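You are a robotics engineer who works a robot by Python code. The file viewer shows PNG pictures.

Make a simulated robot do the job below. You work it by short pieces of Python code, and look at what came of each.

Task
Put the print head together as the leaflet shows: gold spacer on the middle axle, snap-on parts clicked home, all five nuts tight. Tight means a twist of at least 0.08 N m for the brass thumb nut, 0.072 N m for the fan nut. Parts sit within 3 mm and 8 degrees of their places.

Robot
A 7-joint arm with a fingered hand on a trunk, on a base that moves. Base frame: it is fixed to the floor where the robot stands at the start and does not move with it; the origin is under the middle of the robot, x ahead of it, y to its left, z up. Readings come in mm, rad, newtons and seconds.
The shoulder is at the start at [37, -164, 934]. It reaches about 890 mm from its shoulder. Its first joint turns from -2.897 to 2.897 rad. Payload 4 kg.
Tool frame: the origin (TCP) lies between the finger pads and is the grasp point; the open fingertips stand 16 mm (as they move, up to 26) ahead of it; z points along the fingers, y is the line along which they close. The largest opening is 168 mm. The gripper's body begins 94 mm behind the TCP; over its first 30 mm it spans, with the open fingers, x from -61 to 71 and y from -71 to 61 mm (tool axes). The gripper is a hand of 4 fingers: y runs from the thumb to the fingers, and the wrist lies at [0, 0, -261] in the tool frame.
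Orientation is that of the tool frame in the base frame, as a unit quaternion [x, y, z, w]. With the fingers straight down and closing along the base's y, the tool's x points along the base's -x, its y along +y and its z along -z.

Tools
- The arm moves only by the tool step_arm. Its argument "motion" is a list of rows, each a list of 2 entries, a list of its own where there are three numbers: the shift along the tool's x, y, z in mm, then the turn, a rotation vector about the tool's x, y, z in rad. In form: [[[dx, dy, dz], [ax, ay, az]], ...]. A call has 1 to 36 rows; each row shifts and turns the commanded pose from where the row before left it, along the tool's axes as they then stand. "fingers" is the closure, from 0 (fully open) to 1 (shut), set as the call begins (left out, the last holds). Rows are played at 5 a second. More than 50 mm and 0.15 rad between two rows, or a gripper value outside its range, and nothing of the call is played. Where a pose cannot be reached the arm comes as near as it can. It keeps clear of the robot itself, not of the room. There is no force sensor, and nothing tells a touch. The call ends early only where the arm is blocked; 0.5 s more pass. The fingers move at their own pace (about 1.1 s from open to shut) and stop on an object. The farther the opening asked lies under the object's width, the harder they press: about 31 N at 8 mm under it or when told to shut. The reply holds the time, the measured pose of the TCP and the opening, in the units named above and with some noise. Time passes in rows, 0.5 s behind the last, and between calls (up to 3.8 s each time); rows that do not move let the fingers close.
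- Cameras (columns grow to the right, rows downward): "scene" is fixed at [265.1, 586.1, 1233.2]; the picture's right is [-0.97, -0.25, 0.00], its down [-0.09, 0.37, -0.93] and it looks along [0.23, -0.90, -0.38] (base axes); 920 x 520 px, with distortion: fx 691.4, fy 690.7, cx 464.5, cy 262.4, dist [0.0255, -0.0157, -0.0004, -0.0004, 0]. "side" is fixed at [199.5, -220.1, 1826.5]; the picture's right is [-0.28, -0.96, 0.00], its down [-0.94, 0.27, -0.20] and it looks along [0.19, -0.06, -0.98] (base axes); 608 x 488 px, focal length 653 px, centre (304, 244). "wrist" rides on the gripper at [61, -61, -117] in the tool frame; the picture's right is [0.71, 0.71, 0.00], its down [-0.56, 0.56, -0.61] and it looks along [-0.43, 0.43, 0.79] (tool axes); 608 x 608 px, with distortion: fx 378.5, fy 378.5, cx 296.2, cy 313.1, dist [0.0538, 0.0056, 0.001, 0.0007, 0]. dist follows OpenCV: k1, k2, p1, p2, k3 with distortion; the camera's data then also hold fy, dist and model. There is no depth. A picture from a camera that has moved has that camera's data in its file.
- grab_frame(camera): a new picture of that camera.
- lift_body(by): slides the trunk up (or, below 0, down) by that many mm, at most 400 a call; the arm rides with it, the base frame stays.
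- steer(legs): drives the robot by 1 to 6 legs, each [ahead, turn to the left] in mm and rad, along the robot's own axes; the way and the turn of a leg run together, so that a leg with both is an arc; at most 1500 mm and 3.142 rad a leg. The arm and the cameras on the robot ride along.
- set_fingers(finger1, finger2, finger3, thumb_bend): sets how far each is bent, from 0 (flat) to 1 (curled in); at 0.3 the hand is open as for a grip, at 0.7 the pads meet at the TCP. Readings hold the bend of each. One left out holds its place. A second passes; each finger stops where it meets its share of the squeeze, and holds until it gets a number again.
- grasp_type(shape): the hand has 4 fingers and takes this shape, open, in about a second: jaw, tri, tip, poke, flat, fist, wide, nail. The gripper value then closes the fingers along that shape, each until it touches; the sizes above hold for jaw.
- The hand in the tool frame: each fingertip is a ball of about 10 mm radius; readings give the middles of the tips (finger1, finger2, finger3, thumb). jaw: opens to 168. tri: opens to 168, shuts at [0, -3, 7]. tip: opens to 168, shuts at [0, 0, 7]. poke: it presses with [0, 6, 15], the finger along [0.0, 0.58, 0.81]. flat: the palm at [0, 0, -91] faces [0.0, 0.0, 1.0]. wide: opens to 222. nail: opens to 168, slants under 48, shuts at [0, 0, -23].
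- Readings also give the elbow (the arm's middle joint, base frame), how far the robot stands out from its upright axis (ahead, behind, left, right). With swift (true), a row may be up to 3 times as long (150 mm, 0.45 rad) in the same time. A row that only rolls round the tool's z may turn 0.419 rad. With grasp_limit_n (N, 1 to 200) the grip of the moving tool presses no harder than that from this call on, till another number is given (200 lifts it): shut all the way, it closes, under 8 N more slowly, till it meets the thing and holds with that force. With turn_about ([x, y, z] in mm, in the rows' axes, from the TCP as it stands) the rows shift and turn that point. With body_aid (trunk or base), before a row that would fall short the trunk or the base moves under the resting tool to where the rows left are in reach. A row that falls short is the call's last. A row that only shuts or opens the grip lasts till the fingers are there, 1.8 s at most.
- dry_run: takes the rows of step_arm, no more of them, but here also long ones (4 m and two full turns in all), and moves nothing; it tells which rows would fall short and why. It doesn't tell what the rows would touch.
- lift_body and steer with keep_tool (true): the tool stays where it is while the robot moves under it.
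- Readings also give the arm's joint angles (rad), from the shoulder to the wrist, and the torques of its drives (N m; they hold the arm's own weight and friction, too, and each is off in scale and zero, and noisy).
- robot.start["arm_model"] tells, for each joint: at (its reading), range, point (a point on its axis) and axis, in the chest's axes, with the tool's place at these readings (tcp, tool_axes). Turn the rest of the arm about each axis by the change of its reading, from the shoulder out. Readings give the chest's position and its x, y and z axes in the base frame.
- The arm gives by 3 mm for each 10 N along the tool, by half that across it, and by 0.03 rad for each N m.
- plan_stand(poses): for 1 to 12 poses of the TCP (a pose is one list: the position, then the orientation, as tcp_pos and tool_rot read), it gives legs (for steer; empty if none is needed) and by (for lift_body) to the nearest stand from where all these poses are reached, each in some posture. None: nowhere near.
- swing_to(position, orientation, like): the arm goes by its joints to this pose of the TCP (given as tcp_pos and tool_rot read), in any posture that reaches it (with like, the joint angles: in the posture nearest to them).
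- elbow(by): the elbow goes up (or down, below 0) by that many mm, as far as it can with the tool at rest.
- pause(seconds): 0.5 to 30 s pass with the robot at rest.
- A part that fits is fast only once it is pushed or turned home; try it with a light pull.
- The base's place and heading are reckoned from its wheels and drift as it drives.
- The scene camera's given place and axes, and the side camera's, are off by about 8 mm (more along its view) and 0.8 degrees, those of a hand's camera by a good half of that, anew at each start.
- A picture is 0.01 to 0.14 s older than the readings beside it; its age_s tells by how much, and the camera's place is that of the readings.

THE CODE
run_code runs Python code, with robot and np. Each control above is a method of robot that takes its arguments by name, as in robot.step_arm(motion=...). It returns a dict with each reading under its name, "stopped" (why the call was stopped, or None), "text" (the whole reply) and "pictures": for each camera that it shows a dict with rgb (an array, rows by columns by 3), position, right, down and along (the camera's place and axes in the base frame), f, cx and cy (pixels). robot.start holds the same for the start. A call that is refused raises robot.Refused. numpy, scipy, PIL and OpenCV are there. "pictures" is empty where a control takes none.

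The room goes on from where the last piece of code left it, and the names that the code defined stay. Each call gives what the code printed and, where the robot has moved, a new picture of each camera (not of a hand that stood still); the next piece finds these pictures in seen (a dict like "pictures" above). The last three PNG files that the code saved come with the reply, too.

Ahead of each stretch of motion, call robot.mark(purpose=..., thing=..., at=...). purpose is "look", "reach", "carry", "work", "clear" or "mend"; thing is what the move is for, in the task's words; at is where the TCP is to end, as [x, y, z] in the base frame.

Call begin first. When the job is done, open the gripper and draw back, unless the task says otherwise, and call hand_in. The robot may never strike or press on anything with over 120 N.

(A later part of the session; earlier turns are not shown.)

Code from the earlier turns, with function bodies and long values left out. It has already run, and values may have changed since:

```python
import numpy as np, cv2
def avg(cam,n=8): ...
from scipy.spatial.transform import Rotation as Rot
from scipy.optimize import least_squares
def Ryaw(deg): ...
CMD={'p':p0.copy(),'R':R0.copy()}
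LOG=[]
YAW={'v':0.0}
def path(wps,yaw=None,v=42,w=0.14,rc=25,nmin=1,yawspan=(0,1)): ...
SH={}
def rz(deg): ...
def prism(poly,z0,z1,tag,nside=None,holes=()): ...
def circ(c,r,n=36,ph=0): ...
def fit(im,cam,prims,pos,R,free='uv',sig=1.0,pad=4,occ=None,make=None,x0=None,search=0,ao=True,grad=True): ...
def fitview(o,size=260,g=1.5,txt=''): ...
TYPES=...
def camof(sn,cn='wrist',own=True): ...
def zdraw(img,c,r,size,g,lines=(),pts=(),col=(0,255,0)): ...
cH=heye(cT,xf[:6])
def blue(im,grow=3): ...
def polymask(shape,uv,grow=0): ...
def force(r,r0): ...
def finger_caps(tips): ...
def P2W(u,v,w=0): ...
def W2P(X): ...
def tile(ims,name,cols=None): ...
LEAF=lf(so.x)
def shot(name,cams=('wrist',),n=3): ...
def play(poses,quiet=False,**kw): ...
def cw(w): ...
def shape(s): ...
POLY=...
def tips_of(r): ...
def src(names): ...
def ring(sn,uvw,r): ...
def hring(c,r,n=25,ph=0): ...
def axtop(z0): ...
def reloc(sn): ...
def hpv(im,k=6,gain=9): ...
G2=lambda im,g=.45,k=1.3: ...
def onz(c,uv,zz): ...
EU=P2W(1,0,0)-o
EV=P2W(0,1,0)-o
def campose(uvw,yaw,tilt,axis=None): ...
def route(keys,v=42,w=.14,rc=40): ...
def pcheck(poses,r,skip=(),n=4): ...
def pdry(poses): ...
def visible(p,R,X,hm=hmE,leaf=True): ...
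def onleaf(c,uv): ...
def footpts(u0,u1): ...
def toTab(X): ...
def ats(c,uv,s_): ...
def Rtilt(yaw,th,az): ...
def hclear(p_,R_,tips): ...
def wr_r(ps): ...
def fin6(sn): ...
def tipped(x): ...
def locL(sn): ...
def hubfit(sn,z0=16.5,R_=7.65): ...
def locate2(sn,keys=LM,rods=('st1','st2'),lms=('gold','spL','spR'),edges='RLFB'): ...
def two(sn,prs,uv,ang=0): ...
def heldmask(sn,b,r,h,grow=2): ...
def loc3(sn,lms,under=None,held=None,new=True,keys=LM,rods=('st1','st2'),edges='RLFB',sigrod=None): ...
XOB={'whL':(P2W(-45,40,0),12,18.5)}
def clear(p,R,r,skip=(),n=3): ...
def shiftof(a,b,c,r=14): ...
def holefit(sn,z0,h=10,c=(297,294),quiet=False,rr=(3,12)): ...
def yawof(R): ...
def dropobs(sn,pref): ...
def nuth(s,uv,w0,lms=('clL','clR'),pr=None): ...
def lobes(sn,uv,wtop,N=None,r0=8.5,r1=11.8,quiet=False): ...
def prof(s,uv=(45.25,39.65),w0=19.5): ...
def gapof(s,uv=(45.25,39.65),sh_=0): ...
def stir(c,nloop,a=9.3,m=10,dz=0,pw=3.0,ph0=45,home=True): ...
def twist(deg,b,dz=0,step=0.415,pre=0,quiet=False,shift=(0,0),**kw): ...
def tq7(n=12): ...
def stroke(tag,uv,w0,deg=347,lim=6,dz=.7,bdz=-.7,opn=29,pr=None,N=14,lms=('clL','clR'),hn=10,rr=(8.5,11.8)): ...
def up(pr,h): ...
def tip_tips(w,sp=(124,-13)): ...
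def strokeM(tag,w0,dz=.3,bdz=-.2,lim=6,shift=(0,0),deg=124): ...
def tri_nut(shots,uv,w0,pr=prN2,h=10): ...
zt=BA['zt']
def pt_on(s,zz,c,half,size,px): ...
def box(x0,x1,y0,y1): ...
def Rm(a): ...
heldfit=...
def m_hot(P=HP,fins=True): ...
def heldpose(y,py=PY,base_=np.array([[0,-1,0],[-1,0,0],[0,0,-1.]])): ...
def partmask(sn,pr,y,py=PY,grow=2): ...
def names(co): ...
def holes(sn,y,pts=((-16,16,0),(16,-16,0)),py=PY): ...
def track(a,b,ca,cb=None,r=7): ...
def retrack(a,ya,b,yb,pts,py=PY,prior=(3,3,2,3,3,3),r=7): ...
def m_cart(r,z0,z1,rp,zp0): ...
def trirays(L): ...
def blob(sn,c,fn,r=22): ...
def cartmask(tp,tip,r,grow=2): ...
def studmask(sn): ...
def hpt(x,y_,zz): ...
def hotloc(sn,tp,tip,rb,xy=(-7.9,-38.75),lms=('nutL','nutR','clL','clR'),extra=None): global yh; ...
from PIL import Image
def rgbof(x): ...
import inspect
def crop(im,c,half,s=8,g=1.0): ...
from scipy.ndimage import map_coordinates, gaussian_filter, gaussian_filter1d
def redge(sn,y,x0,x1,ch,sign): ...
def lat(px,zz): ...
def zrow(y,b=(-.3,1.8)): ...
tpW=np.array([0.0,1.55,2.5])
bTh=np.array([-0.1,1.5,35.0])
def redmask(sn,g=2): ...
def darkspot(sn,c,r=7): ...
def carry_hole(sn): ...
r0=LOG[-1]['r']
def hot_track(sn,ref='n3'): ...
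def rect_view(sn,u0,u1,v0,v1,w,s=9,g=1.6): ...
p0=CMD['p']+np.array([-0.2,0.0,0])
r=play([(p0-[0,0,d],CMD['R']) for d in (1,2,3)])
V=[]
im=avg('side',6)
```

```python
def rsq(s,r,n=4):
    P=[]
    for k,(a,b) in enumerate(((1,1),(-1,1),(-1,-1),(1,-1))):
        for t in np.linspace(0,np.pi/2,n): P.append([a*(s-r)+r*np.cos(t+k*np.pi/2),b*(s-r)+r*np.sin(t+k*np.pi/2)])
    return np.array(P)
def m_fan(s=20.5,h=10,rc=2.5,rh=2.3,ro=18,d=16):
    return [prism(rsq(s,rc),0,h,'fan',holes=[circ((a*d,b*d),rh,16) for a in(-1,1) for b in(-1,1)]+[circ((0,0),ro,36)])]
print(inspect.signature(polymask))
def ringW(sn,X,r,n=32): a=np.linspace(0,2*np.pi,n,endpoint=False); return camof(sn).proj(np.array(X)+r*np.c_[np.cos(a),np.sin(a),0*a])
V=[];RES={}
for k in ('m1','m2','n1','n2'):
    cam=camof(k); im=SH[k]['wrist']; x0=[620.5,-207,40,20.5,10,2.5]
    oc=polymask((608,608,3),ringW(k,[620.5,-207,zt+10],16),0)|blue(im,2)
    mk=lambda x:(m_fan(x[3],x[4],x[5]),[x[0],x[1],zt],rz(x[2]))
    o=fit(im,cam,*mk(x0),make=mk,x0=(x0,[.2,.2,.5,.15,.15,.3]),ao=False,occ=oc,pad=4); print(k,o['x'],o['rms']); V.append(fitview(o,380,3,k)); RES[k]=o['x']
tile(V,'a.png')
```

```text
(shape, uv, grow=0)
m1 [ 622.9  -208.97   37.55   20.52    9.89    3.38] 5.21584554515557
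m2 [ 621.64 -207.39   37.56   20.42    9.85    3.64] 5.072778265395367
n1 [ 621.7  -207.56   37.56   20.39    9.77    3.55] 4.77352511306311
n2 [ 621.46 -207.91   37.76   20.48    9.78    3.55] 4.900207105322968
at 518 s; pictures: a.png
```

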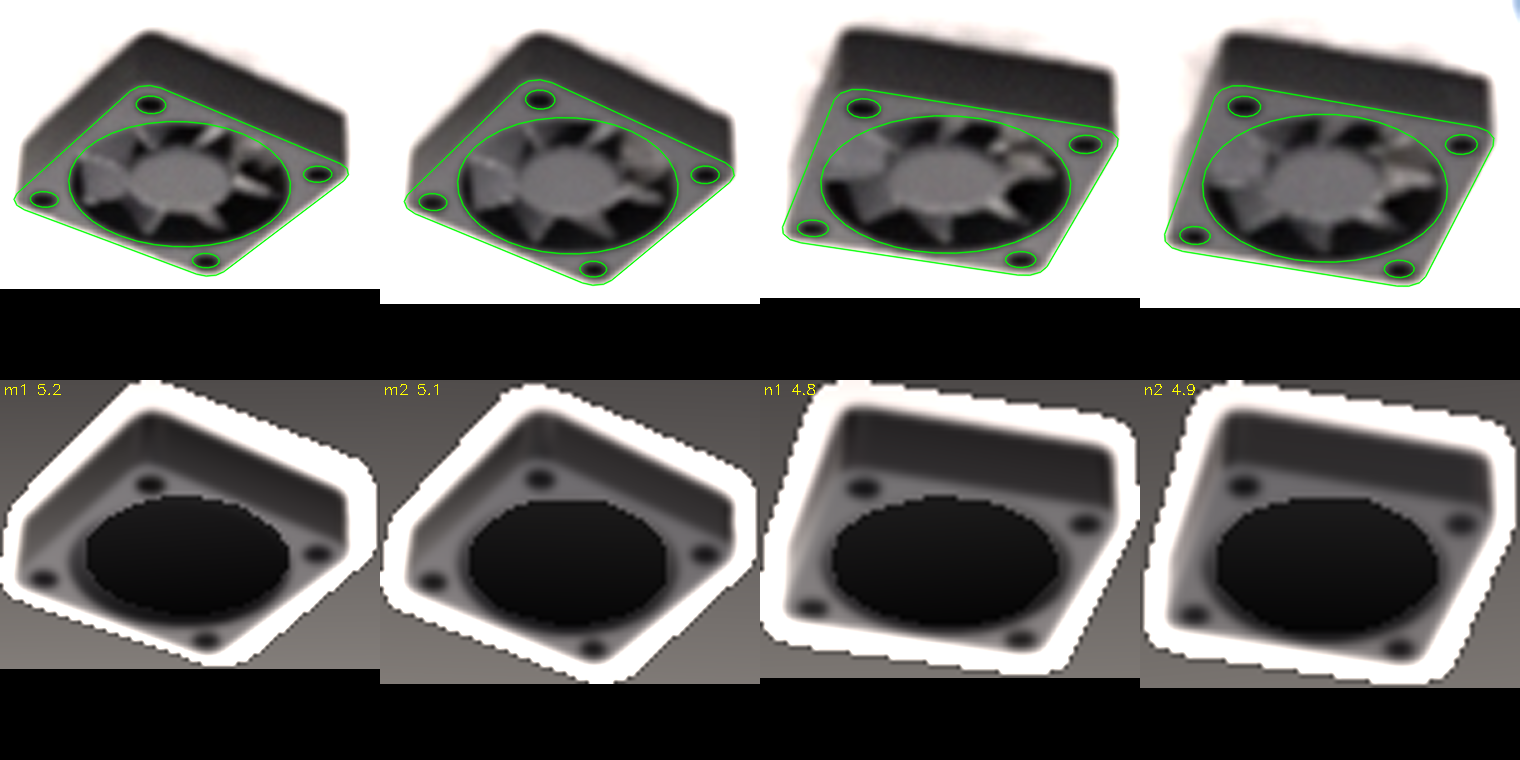

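```python
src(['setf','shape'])
for i,l in enumerate(LOG[-45:-25]):
    r=l['r']; print(r['time_s'],np.round(l['cmd'][0],1),round(yawof(l['cmd'][1]),1),r['tcp_pos'][2],r['shape'],r['grip_width'],r['bend'],r['fingertips'])
Fc=np.array([621.6,-207.6,zt])
for yw in range(-90,91,10):
    print(yw,clear(Fc+[0,0,17.3],Ryaw(yw),tip_tips(52),skip=('fan',),n=2), clear(Fc+[0,0,17.3],Ryaw(yw),36,skip=('fan',),n=1))
```

```text
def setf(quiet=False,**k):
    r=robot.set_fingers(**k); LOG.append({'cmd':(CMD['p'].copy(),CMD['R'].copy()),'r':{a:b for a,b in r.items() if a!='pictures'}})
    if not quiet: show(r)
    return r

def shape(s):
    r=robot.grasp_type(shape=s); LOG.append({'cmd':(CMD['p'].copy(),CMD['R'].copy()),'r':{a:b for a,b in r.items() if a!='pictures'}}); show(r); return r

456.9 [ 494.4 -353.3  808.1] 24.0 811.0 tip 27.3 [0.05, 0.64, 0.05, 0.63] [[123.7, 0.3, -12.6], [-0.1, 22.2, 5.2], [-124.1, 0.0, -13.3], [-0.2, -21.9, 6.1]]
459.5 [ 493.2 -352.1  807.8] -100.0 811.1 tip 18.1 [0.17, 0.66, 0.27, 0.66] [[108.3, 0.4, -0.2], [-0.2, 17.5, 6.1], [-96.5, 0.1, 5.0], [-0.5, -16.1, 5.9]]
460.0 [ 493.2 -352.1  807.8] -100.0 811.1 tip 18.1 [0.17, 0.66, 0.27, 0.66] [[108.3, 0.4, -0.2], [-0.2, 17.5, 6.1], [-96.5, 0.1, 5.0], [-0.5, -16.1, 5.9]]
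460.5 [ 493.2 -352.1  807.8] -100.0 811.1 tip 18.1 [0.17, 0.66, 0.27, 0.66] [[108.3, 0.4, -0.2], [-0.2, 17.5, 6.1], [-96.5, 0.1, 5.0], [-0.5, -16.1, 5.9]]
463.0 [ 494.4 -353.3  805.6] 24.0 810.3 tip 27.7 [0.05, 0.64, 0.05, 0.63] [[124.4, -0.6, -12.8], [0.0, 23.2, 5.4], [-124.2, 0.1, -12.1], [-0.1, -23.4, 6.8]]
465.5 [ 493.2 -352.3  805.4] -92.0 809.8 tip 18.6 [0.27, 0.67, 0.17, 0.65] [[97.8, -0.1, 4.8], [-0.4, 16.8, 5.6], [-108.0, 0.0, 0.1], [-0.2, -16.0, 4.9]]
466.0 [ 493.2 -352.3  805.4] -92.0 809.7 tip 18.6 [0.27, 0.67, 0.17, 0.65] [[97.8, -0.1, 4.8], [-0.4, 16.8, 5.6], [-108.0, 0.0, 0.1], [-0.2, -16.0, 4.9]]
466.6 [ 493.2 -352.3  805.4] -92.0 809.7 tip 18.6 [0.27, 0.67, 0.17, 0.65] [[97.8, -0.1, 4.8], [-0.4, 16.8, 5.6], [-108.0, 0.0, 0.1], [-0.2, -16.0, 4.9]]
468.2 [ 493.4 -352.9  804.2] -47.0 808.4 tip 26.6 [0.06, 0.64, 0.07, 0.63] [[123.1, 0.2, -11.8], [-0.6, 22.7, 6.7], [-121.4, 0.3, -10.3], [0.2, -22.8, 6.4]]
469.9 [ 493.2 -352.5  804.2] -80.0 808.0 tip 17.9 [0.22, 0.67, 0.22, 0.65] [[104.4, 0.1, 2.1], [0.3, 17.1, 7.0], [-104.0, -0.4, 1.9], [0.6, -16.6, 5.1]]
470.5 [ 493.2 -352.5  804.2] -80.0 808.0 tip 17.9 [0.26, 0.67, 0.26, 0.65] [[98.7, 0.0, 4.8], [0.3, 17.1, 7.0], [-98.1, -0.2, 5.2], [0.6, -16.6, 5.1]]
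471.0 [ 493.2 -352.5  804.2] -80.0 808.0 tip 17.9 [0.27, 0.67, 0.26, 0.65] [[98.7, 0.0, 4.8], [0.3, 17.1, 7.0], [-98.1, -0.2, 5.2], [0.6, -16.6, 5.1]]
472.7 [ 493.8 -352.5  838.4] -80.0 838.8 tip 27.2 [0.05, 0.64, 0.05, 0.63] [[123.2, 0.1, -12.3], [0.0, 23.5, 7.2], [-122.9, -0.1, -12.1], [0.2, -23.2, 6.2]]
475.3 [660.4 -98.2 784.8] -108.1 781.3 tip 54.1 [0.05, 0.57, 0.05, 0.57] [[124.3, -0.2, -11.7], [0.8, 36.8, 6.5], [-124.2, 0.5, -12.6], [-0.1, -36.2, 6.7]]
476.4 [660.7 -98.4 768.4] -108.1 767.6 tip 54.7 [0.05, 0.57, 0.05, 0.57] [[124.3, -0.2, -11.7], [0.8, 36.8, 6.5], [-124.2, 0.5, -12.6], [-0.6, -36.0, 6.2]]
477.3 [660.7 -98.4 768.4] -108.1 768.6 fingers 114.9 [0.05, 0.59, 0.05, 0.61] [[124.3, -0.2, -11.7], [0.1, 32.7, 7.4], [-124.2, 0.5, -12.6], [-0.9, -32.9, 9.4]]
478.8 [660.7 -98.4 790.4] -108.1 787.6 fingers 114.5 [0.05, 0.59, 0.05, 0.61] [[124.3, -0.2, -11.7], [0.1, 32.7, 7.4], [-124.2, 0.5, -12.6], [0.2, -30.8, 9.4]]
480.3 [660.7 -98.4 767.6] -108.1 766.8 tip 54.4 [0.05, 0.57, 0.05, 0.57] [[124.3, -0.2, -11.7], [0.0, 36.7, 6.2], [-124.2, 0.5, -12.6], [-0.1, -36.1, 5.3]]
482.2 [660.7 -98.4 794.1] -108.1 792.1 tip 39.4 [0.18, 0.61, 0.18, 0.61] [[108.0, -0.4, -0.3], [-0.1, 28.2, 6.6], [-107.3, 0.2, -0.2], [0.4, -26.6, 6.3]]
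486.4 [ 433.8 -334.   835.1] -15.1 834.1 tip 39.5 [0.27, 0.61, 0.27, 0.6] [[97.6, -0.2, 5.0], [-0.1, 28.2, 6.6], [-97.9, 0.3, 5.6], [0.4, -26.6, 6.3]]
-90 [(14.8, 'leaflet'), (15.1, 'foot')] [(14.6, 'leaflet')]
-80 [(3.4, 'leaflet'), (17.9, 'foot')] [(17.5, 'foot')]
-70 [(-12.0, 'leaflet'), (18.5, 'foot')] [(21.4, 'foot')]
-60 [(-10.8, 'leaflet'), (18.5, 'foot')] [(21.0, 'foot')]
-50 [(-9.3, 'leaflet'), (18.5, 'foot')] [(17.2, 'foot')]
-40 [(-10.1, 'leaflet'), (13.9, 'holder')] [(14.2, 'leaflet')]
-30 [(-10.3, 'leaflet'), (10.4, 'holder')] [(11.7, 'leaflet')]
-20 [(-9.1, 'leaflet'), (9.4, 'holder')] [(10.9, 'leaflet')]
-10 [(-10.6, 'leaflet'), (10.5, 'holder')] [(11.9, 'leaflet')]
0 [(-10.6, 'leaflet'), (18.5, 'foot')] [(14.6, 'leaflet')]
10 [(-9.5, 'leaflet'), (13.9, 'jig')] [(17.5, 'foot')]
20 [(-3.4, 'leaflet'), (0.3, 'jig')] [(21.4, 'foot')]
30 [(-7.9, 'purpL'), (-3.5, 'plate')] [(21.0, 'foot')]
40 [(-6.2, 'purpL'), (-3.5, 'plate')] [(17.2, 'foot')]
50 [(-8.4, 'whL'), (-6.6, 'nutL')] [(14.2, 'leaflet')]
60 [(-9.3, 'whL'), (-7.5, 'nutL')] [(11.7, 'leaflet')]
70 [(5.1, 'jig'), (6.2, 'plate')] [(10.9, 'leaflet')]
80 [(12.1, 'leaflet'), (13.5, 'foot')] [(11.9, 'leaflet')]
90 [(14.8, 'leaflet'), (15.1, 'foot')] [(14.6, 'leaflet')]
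at 518 s; pictures: none, as the robot has not moved
```

```python
R=CMD['R']; p0=CMD['p'].copy(); away=-0.6*np.r_[EV[:2],0]+0.3*np.r_[EU[:2],0]
poses=[(p0,R)]*2+[(p0+away*min(1,d/3)+[0,0,d],R) for d in (3,9,18,29,38,42)]
robot.mark(purpose='clear',thing='thermistor',at=[float(v) for v in poses[-1][0]])
r=play(poses,fingers=cw(13),grasp_limit_n=30)
shot('n10',('wrist','scene'))
p,R_,V=loc3('n10',('nutL','nutR','clL','clR'),None,None,new=False,rods=(),edges='RLB')
c=camof('n10')
tile([zdraw(SH['n10']['wrist']['rgb'],c.proj(P2W(0,-80,15)),70,800,1.5,lines=[ring('n10',(9.5,-93.3,34),4),ring('n10',(-7.4,-93.6,34),4.7)]),crop(SH['n10']['scene'],(520,295),40,10,1.4)],'a.png')
```

```text
t 520.9 stopped None tcp [ 400.9 -337.4  856.7] d [ 0.2 -0.9  1.3] w 13.8 bend [0.05, 0.67, 0.05, 0.67] 
   tips [[123.8, 0.0, -12.1], [0.2, 14.9, 6.5], [-123.7, -0.2, -12.7], [0.0, -16.1, 7.3]] tq [0.26, 0.36, -5.76, -5.39, 0.08, 0.03, 0.02]
n10 hand [ 400.38 -334.49  854.13] off [-0.35  1.97 -1.28] tilt [ 1. -7.] {'green': [-0.1, 0.1], 'axL@12': [-0.4, -0.7], 'axR@12': [-0.3, -0.2], 'purpL': [0.1, -0.2], 'purpR': [-0.3, -0.1]}
at 521 s; pictures: scene, wrist, side, a.png
```

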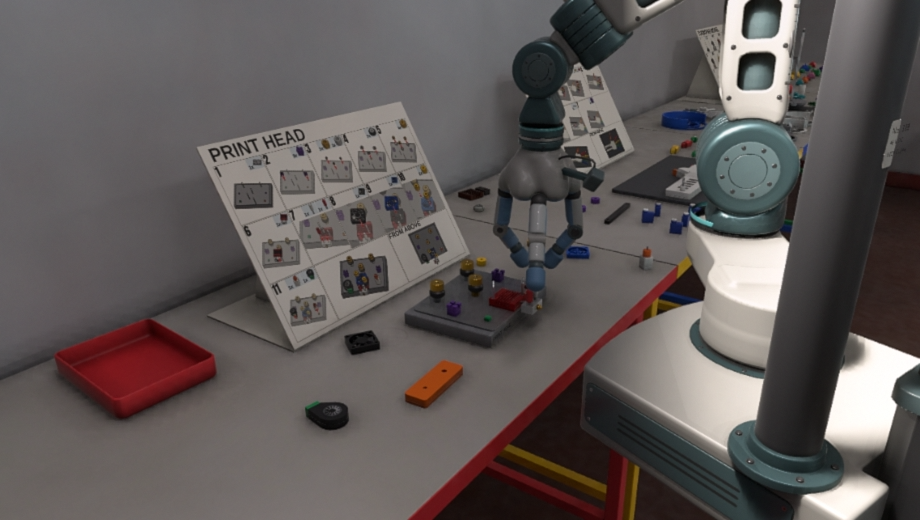

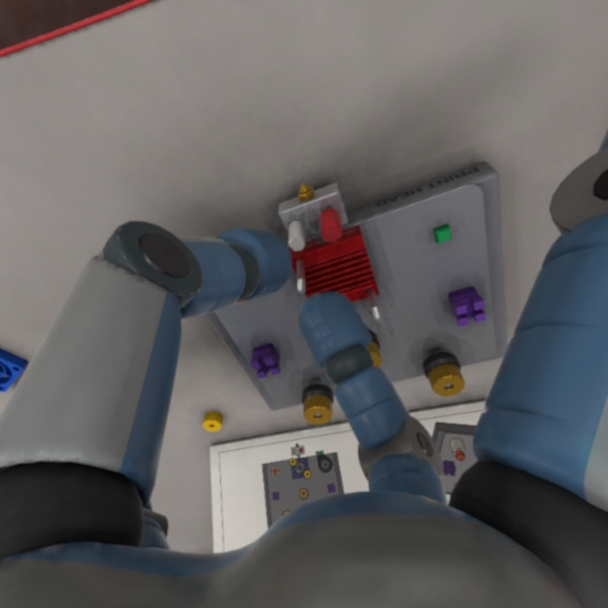

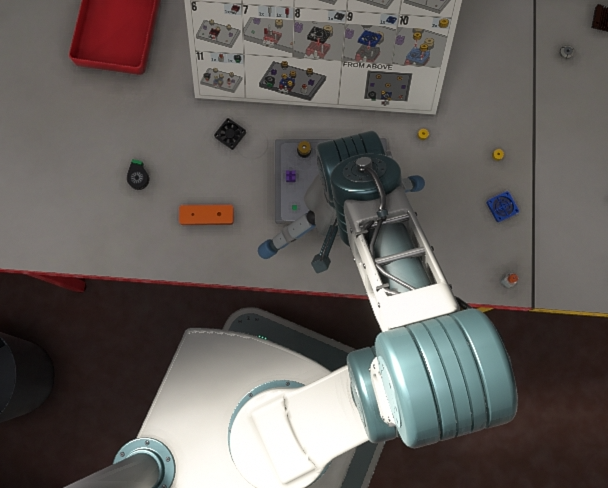

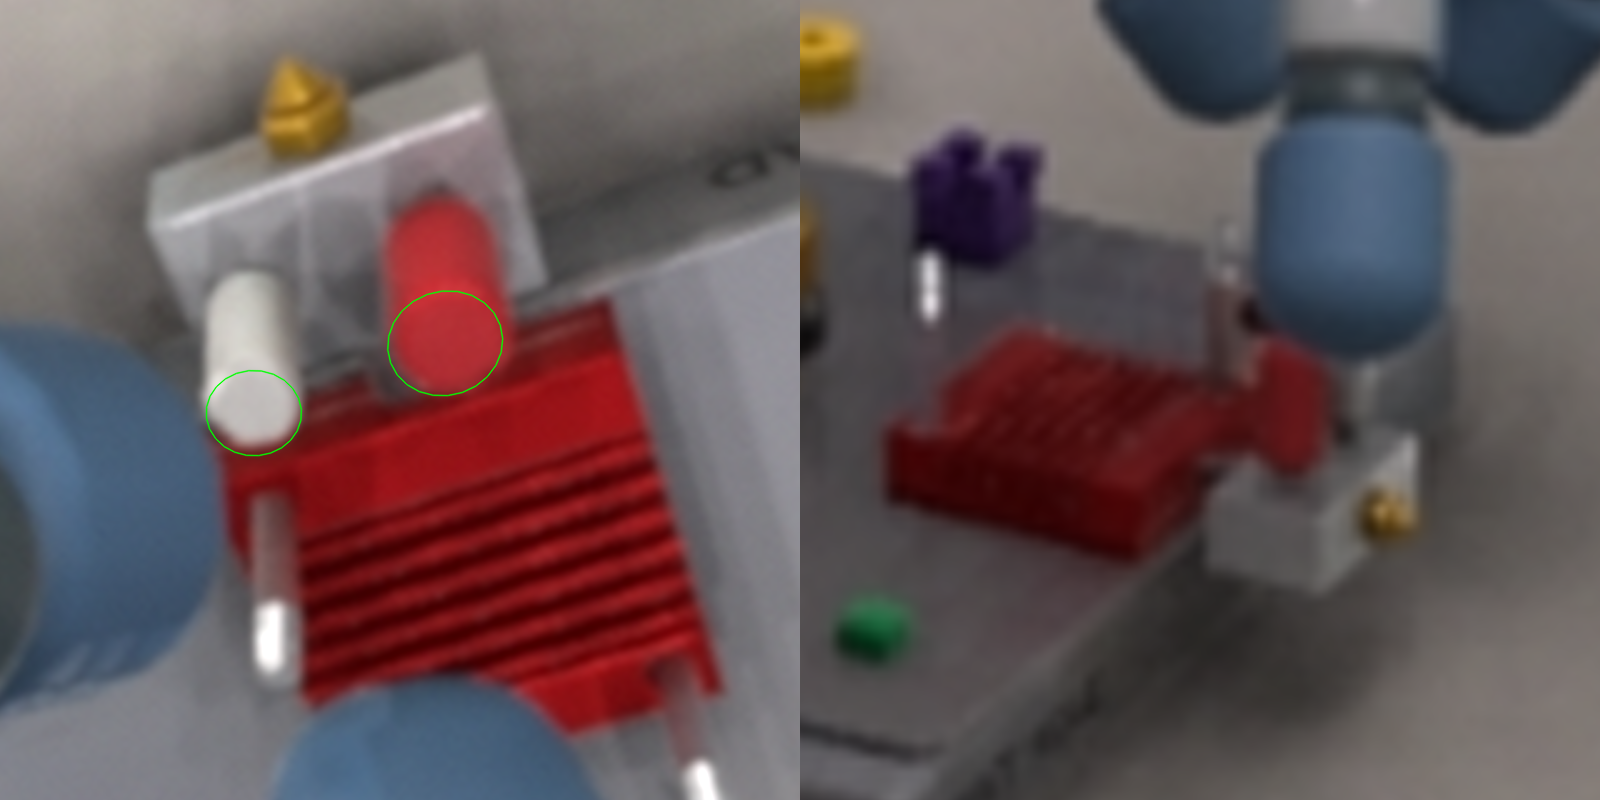

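```python
XOB['whiteM']=(P2W(9.5,-93.4,0),4.0,33.7); XOB['redM']=(P2W(-7.6,-93.6,0),4.8,34.0)
XOB={k:(np.r_[v[0][:2],773.0],v[1],v[2]) for k,v in XOB.items()}
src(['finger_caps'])
Rp=Ryaw(-15.72)
for wb in (36,35,34,33,32,30,26,22,18,15,12):
    p=P2W(0.2,-54.9,wb+17.3)
    print(wb,'jaw',clear(p,Rp,30.0,n=2),clear(p,Rp,33.5,n=2),'tip',clear(p,Rp,tip_tips(48,(98,5)),n=2))
print(finger_caps(tips_of(30.0))[:4])
```

```text
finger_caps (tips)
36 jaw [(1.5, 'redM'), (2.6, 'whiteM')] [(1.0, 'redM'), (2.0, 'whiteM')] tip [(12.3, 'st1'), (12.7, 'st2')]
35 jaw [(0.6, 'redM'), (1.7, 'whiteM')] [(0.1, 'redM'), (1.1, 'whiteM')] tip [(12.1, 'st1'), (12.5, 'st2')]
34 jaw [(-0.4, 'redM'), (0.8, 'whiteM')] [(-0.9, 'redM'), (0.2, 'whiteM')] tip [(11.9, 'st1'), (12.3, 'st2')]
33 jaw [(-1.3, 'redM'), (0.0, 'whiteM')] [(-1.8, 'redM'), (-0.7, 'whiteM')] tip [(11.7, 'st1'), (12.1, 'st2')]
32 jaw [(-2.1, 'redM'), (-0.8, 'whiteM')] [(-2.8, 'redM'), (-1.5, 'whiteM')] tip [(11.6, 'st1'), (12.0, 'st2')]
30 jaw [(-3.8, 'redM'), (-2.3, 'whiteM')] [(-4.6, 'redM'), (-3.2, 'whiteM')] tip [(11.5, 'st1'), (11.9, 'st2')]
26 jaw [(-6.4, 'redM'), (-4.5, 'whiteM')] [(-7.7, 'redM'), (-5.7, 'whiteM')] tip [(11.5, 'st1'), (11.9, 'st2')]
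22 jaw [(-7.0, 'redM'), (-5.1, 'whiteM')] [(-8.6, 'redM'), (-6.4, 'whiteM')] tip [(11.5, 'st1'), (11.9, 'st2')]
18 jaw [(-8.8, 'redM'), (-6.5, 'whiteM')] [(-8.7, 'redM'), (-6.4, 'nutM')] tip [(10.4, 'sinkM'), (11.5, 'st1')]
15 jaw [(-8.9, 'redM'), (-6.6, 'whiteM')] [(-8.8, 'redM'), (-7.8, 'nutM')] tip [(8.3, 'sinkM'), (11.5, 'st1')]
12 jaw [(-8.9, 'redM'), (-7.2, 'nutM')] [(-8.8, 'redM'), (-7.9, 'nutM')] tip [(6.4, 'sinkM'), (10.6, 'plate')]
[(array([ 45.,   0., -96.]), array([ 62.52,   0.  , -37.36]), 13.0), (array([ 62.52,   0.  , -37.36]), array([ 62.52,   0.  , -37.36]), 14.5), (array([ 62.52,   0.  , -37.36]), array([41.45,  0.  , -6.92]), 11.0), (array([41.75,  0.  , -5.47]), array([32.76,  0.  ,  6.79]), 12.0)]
at 521 s; pictures: none, as the robot has not moved
```

```python
tgt=Fc+[0,0,28]-np.array([0.0,1.0,-2.0])-Ryaw(-52.4)@np.array([-0.4,1.0,0])
poses,y1=path([[tgt[0]-25,tgt[1]-12,CMD['p'][2]-8],tgt+[0,0,20],tgt],yaw=-52.4,rc=45,yawspan=(0,.75))
print(tgt,len(poses),pcheck(poses,36,n=4),pcheck(poses[:4],94,n=3))
robot.mark(purpose='reach',thing='fan',at=[float(v) for v in tgt-[0,0,11]])
shape('jaw')
print(pdry(poses))
r=play(poses,fingers=cw(53)); YAW['v']=y1
shot('p1')
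Image.fromarray(crop(SH['p1']['wrist'],(297,280),110,4,2.2)).save('a.png')
```

```text
[ 620.56 -208.89  778.47] 9 [(8.3, 'fan'), (21.2, 'st1'), (23.1, 'st2'), (23.8, 'foot')] [(25.8, 'redM'), (28.3, 'whiteM'), (32.6, 'st2')]
t 521.8 stopped None tcp [ 400.8 -337.4  856.4] d [ 0.1 -0.9  1. ] w 167.9 bend [0.29, 0.31, 0.29, 0.3] 
   tips [[93.6, 0.3, 7.1], [0.1, 92.1, 8.1], [-95.2, 0.3, 6.6], [-0.3, -92.8, 7.1]] tq [0.62, 0.04, -6.0, -5.21, 0.05, -0.01, -0.01]
every row is in reach
t 524.1 stopped None tcp [ 621.1 -209.1  775.6] d [ 0.5 -0.2 -2.9] w 50.7 bend [0.59, 0.59, 0.59, 0.58] 
   tips [[34.2, -0.8, 6.0], [0.9, 32.7, 5.2], [-33.0, 0.1, 6.6], [0.0, -33.1, 5.8]] tq [0.9, -0.33, -13.63, -4.96, 0.16, -0.09, -0.04]
at 524 s; pictures: scene, wrist, side, a.png
```

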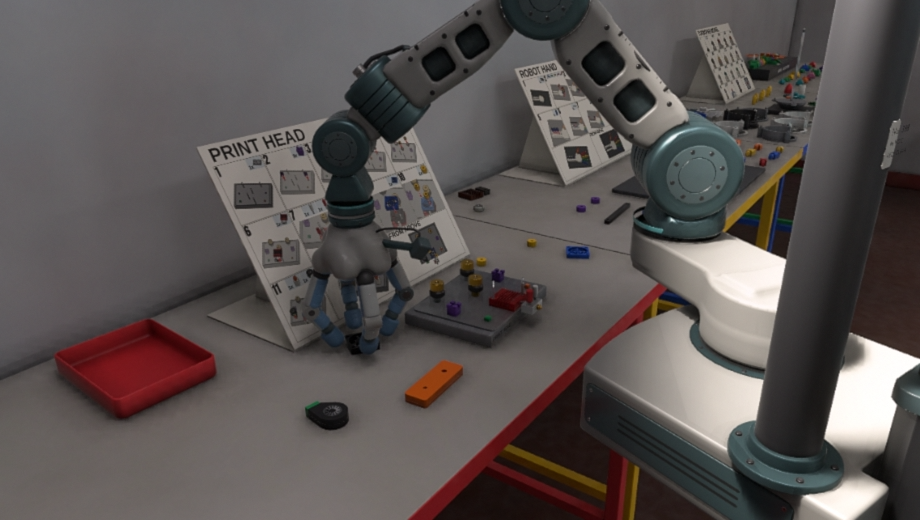

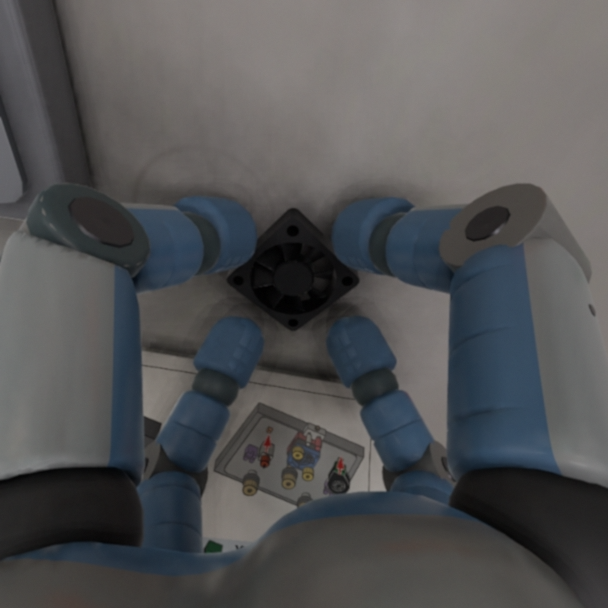

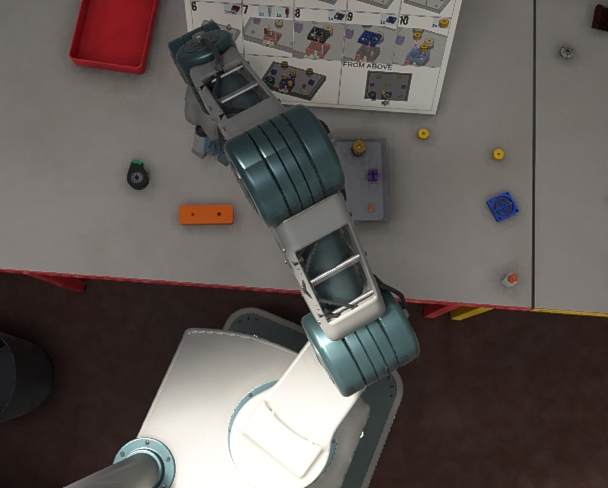

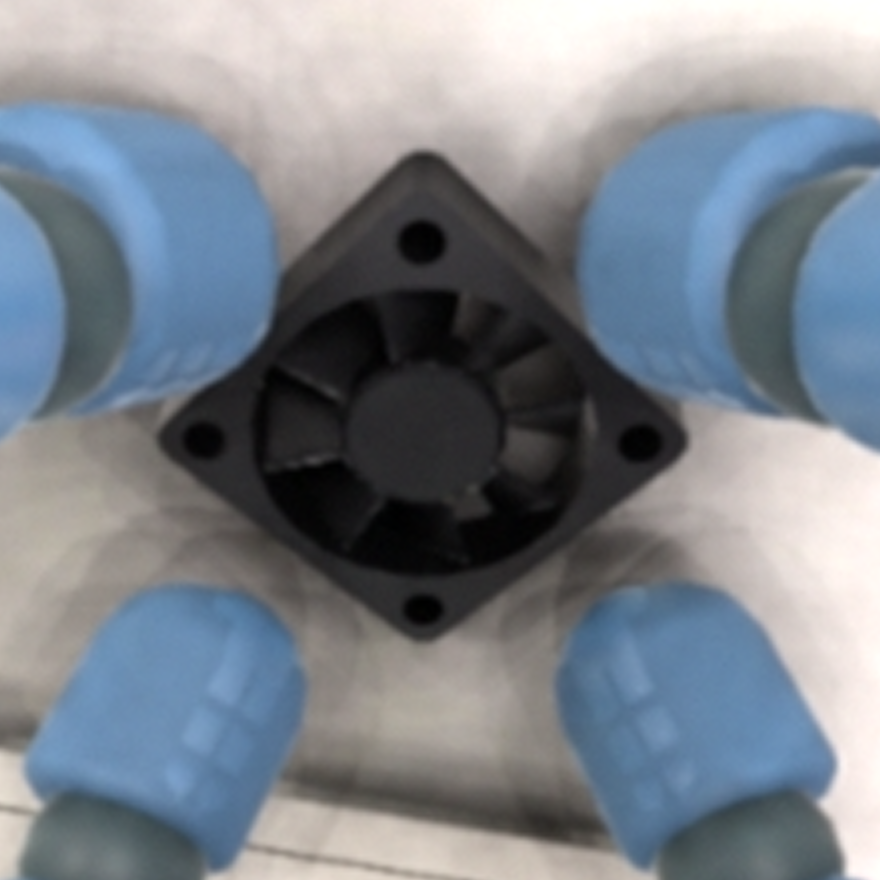

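```python
B0=np.array([[0,-1,0],[-1,0,0],[0,0,-1.]])
def fpose(y): return np.array(y[:3]),Rot.from_rotvec(np.radians(y[3:6])).as_matrix()@B0
def holeedge(im,cam,X,Rp,r,ch=(1,1,1),occ=None,span=1.3,sign=1):
    "edge points of a dark hole around X in the plane of Rp"
    f=(im['f32']*np.array(ch)).sum(-1); E=[]
    for a in np.linspace(0,2*np.pi,36,endpoint=False):
        d=Rp@np.array([np.cos(a),np.sin(a),0]); rr=np.arange(r-span,r+span,.03); q=cam.proj(X+rr[:,None]*d)
        if occ is not None and occ[np.round(q[:,1]).astype(int),np.round(q[:,0]).astype(int)].any(): continue
        g=sign*np.gradient(gaussian_filter1d(map_coordinates(f,[q[:,1],q[:,0]],order=3),7,mode='nearest')); j=g.argmax()
        if 2<j<len(rr)-3: E.append(q[j])
    return np.array(E)
def holepnp(sn,y0,h,rh=2.2,free=(0,1,2,3,4,5),ch=(1,1,1),occ=None,hs=((-16,16),(16,-16),(16,16),(-16,-16)),prior=(5,5,5,4,4,5),quiet=False):
    im=SH[sn]['wrist']; y=np.array(y0,float); fr=list(free); occ=blue(im,1) if occ is None else occ
    for it in range(4):
        cp,Rp=fpose(y); Es=[holeedge(im,cH,cp+Rp@[a,b,h],Rp,rh,ch,occ) for a,b in hs]; Ds=[np.array([cH.ray(e) for e in E]) if len(E)>7 else None for E in Es]
        def res(x):
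            yy=y.copy(); yy[fr]=x[:-1]; cp,Rp=fpose(yy); out=[]
            for (a,b),D in zip(hs,Ds):
                if D is None: continue
                C=cp+Rp@[a,b,h]; P=cH.t+D*(((C-cH.t)@Rp[:,2])/(D@Rp[:,2]))[:,None]; out.append((np.linalg.norm(P-C,axis=1)-x[-1])/.12)
            return np.r_[np.concatenate(out),(yy-y0)/prior]
        so=least_squares(res,np.r_[y[fr],rh],loss='soft_l1'); y[fr]=so.x[:-1]; rh=so.x[-1]
    if not quiet: print(sn,'pose',y.round(2),'rh %.2f'%rh,'n',[len(E) for E in Es],'sd',np.sqrt(np.diag(np.linalg.inv(so.jac.T@so.jac)))[:-1].round(2),'mad %.2f'%(np.median(abs(so.fun))*.12))
    return y
def fview(sn,y,pr_poly,h,g=2.5,half=85,hs=((-16,16),(16,-16),(16,16),(-16,-16))):
    cp,Rp=fpose(y); L=[cH.proj(np.c_[pr_poly,np.full(len(pr_poly),q)]@Rp.T+cp) for q in (0,h)]+[cH.proj(np.c_[circ(c,2.2,20),np.full(20,h)]@Rp.T+cp) for c in hs]
    return zdraw(SH[sn]['wrist']['rgb'],cH.proj(cp+Rp@[0,0,h]),half,800,g,lines=L)
yF=holepnp('p1',[-1,0.5,28,0,0,0],10)
yF2=holepnp('p1',[-1,0.5,28,0,0,0],10,free=(0,1,2,5))
y3,ps,v=heldfit('p1',m_fan(20.4,10,3.5),yF2,free=(0,1,2,5),py=0,g=2.5,occ=blue(SH['p1']['wrist'],2)|polymask((608,608,3),hring(np.r_[yF2[:2],yF2[2]-10],16),0))
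tile([fview('p1',yF2,rsq(20.4,3.5),10),v],'a.png')
```

```text
p1 pose [-1.1   0.01 26.45 -0.4   0.41  0.12] rh 2.25 n [36, 36, 36, 36] sd [0.07 0.07 0.13 0.12 0.12 0.05] mad 0.04
p1 pose [-1.15 -0.06 26.43  0.    0.    0.29] rh 2.25 n [36, 36, 36, 36] sd [0.05 0.05 0.1  0.05] mad 0.05
p1 held [-1.08  0.11 26.58  0.    0.    0.16] rms 5.5
at 524 s; pictures: a.png
```

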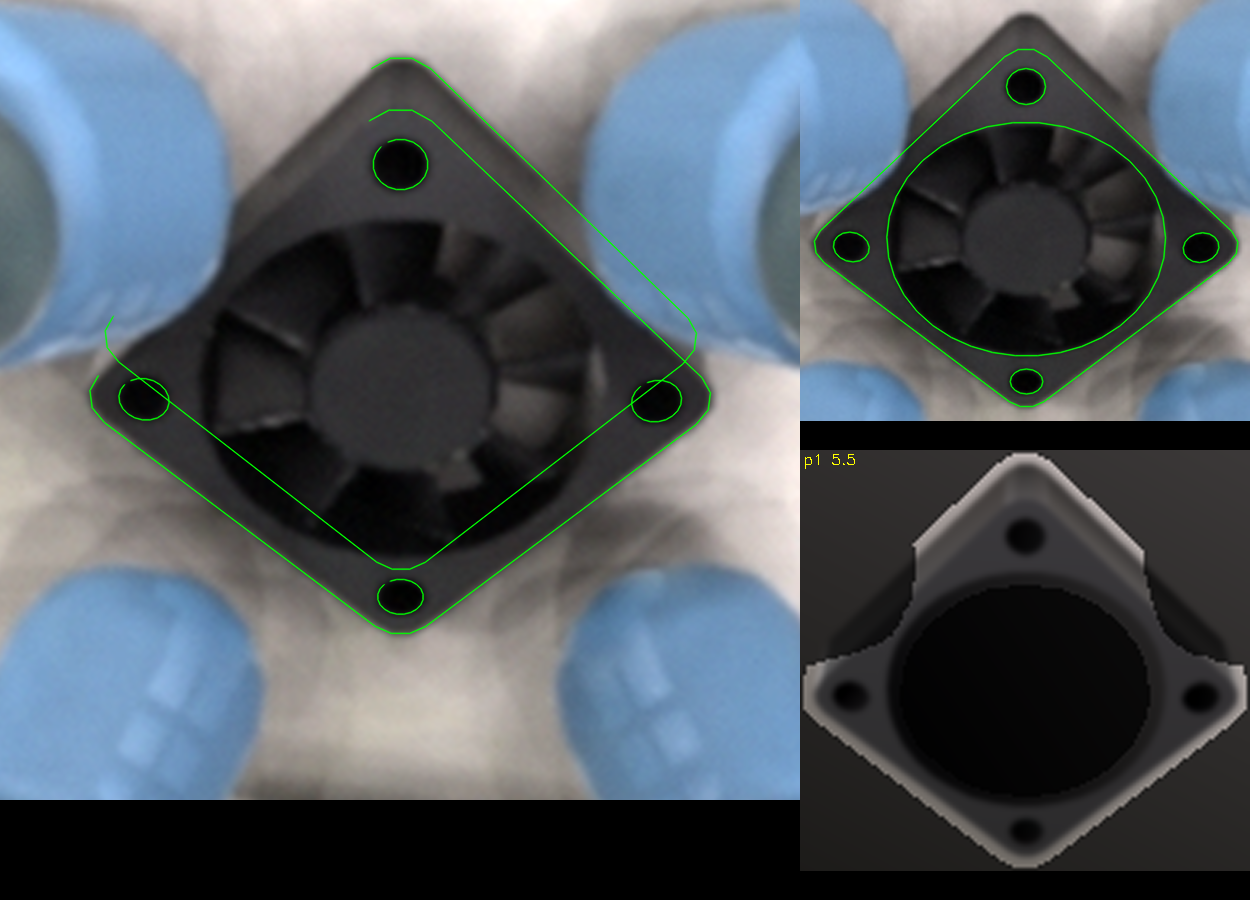

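```python
r0=LOG[-1]['r']
tgt=CMD['p']+CMD['R']@np.array([-0.7,-0.6,9.5])
r=play([(CMD['p']+(tgt-CMD['p'])*a,CMD['R']) for a in (.4,.8,1)])
shot('p2'); yF=holepnp('p2',[-.4,.9,17,0,0,0],10); print(force(r,r0))
```

```text
t 525.0 stopped None tcp [ 619.7 -210.2  767.7] d [-0.8 -0.4 -1.3] w 52.0 bend [0.57, 0.58, 0.57, 0.58] 
   tips [[36.1, 0.8, 6.5], [0.2, 36.4, 6.5], [-36.6, 1.0, 7.3], [-0.5, -35.9, 6.8]] tq [1.39, 0.79, -12.09, -4.33, 0.22, -0.02, -0.05]
p2 pose [-0.42  1.42 18.23 -0.28  0.36  0.2 ] rh 2.23 n [36, 36, 36, 36] sd [0.07 0.07 0.12 0.11 0.11 0.05] mad 0.03
[-0.81  1.47  3.93]
at 525 s; pictures: scene, wrist, side
```

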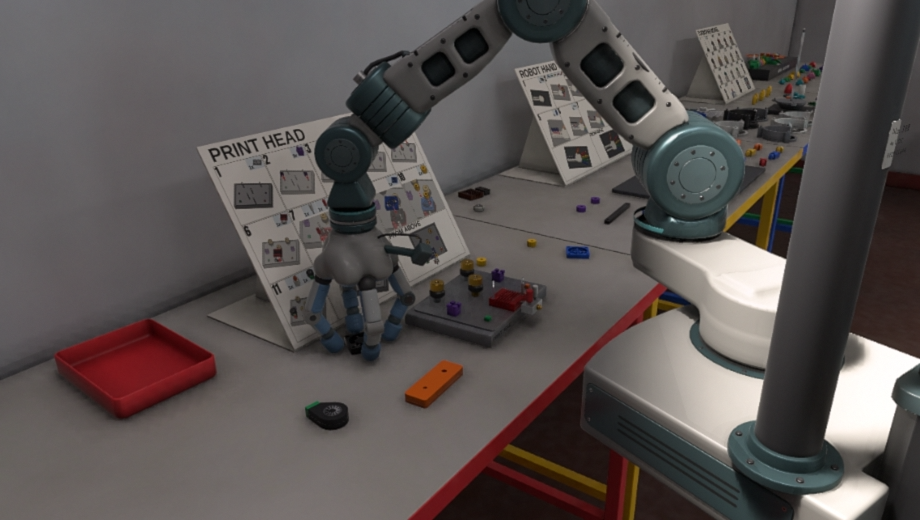

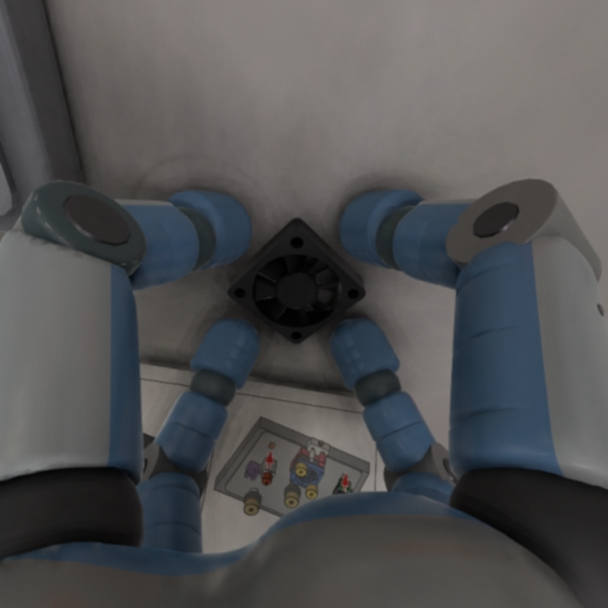

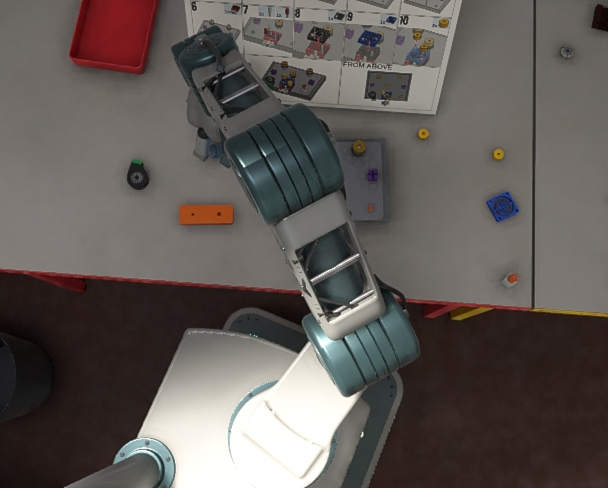

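```python
R=CMD['R']; p0=CMD['p']-[0,0,0.3]
poses=[(p0,R)]*3+[(p0+[0,0,d],R) for d in (3,9,17,23,26)]
robot.mark(purpose='carry',thing='fan',at=[float(v) for v in poses[-1][0]])
r=play(poses,fingers=1.0,grasp_limit_n=5)
shot('p3'); yF=holepnp('p3',[-.4,1.2,17.8,0,0,0],10)
Image.fromarray(fview('p3',yF,rsq(20.4,3.5),10)).save('a.png')
```

```text
t 527.2 stopped None tcp [ 619.8 -211.1  793.3] d [-0.7 -1.3 -1.4] w 37.5 bend [0.61, 0.61, 0.61, 0.61] 
   tips [[27.8, 0.2, 5.3], [-0.1, 29.5, 6.2], [-27.6, 0.4, 6.6], [0.4, -27.6, 6.5]] tq [0.14, 0.26, -13.37, -5.52, 0.09, 0.04, 0.0]
p3 pose [ 0.36  1.07 17.31  0.63  0.32  0.3 ] rh 2.18 n [36, 36, 36, 36] sd [0.1  0.1  0.17 0.13 0.13 0.06] mad 0.08
at 527 s; pictures: scene, wrist, side, a.png
```

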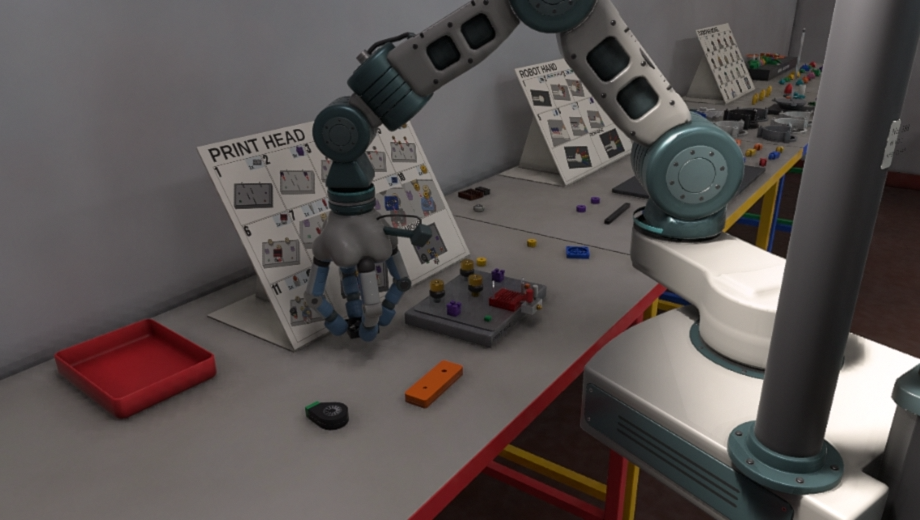

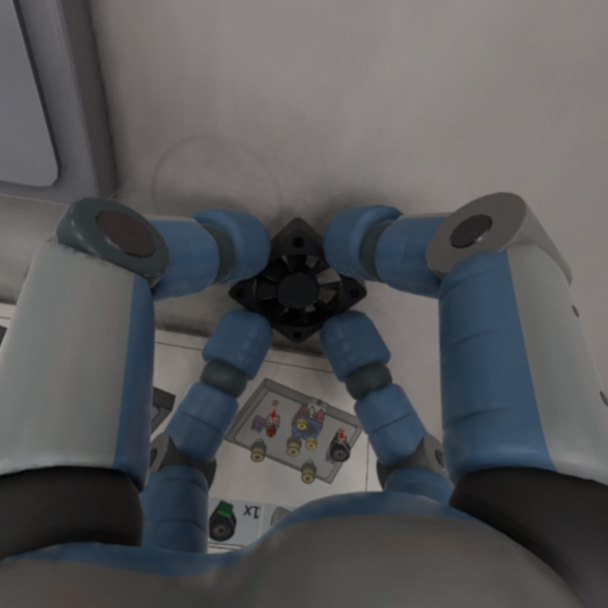

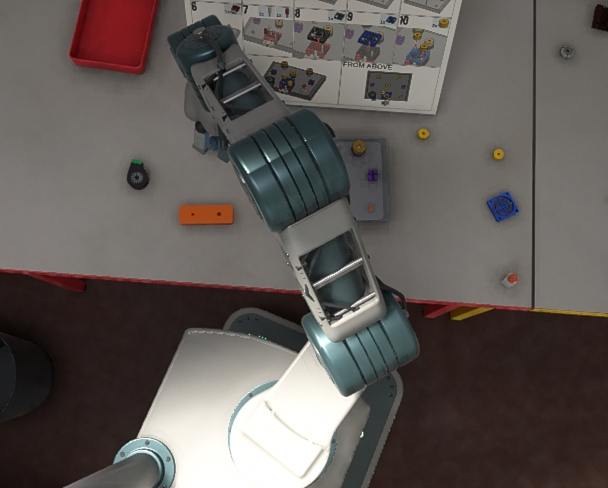

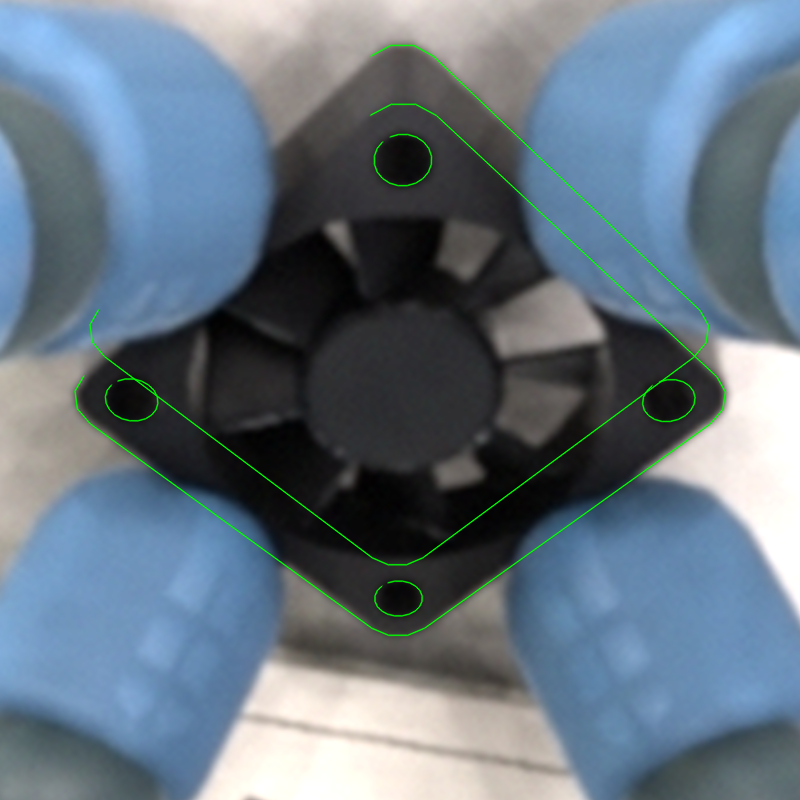

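```python
POLY.pop('fan',None)
Rt=Ryaw(-15.4); H=P2W(0.0,-55.0,44.5); tgt=H-Rt@yF[:3]-np.array([-0.7,1.0,-2.0])
poses,y1=path([[CMD['p'][0]-22,CMD['p'][1]-12,tgt[2]+10],tgt+[0,0,14],tgt],yaw=-15.4,rc=30,yawspan=(.1,.85))
print(tgt,len(poses),pcheck(poses,28.5)); print([ (W2P(p+R@yF[:3])).round().tolist() for p,R in poses])
print(pdry(poses))
robot.mark(purpose='carry',thing='fan',at=[float(v) for v in tgt])
r=play(poses); YAW['v']=y1
shot('p4'); yF=holepnp('p4',yF,10)
p,R,V=loc3('p4',('nutL','nutR','clL','clR'),None,None,new=False,rods=(),edges='RLB')
Q,e,ang=holes('p4',yF,py=0)
tile([crop(SH['p4']['wrist'],(297,275),110,4,2.0)]+V,'a.png')
```

```text
[ 441.91 -338.    836.81] 8 [(10.0, 'redM'), (10.6, 'whiteM'), (11.5, 'st2'), (14.6, 'st1')]
[[-166.0, 79.0, 19.0], [-153.0, 66.0, 47.0], [-122.0, 41.0, 57.0], [-89.0, 16.0, 58.0], [-56.0, -10.0, 59.0], [-23.0, -35.0, 60.0], [-1.0, -52.0, 59.0], [1.0, -54.0, 46.0]]
every row is in reach
t 529.3 stopped None tcp [ 440.1 -340.4  837.3] d [-1.8 -2.4  0.5] w 37.5 bend [0.61, 0.61, 0.61, 0.61] 
   tips [[27.8, 0.2, 5.3], [-0.1, 29.5, 6.2], [-27.3, -0.2, 5.2], [0.4, -27.6, 6.5]] tq [0.3, -0.36, -7.98, -4.92, 0.18, 0.0, 0.05]
p4 pose [-0.    1.53 18.01  0.19  0.24  0.15] rh 2.24 n [36, 36, 36, 36] sd [0.07 0.08 0.13 0.11 0.11 0.06] mad 0.04
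p4 hand [ 440.81 -337.03  835.35] off [-1.1   0.97 -1.47] tilt [-2. -5.] {'orange': [-0.7, -0.3], 'green': [-0.2, 0.1], 'purpL': [0.2, 0.6]}
p4 hole bottoms [[-16.29, -39.1, 44.11], [15.85, -70.97, 44.54]] err [[-0.29, 0.2], [-0.15, 0.33]] turn 0.24
at 529 s; pictures: scene, wrist, side, a.png
```

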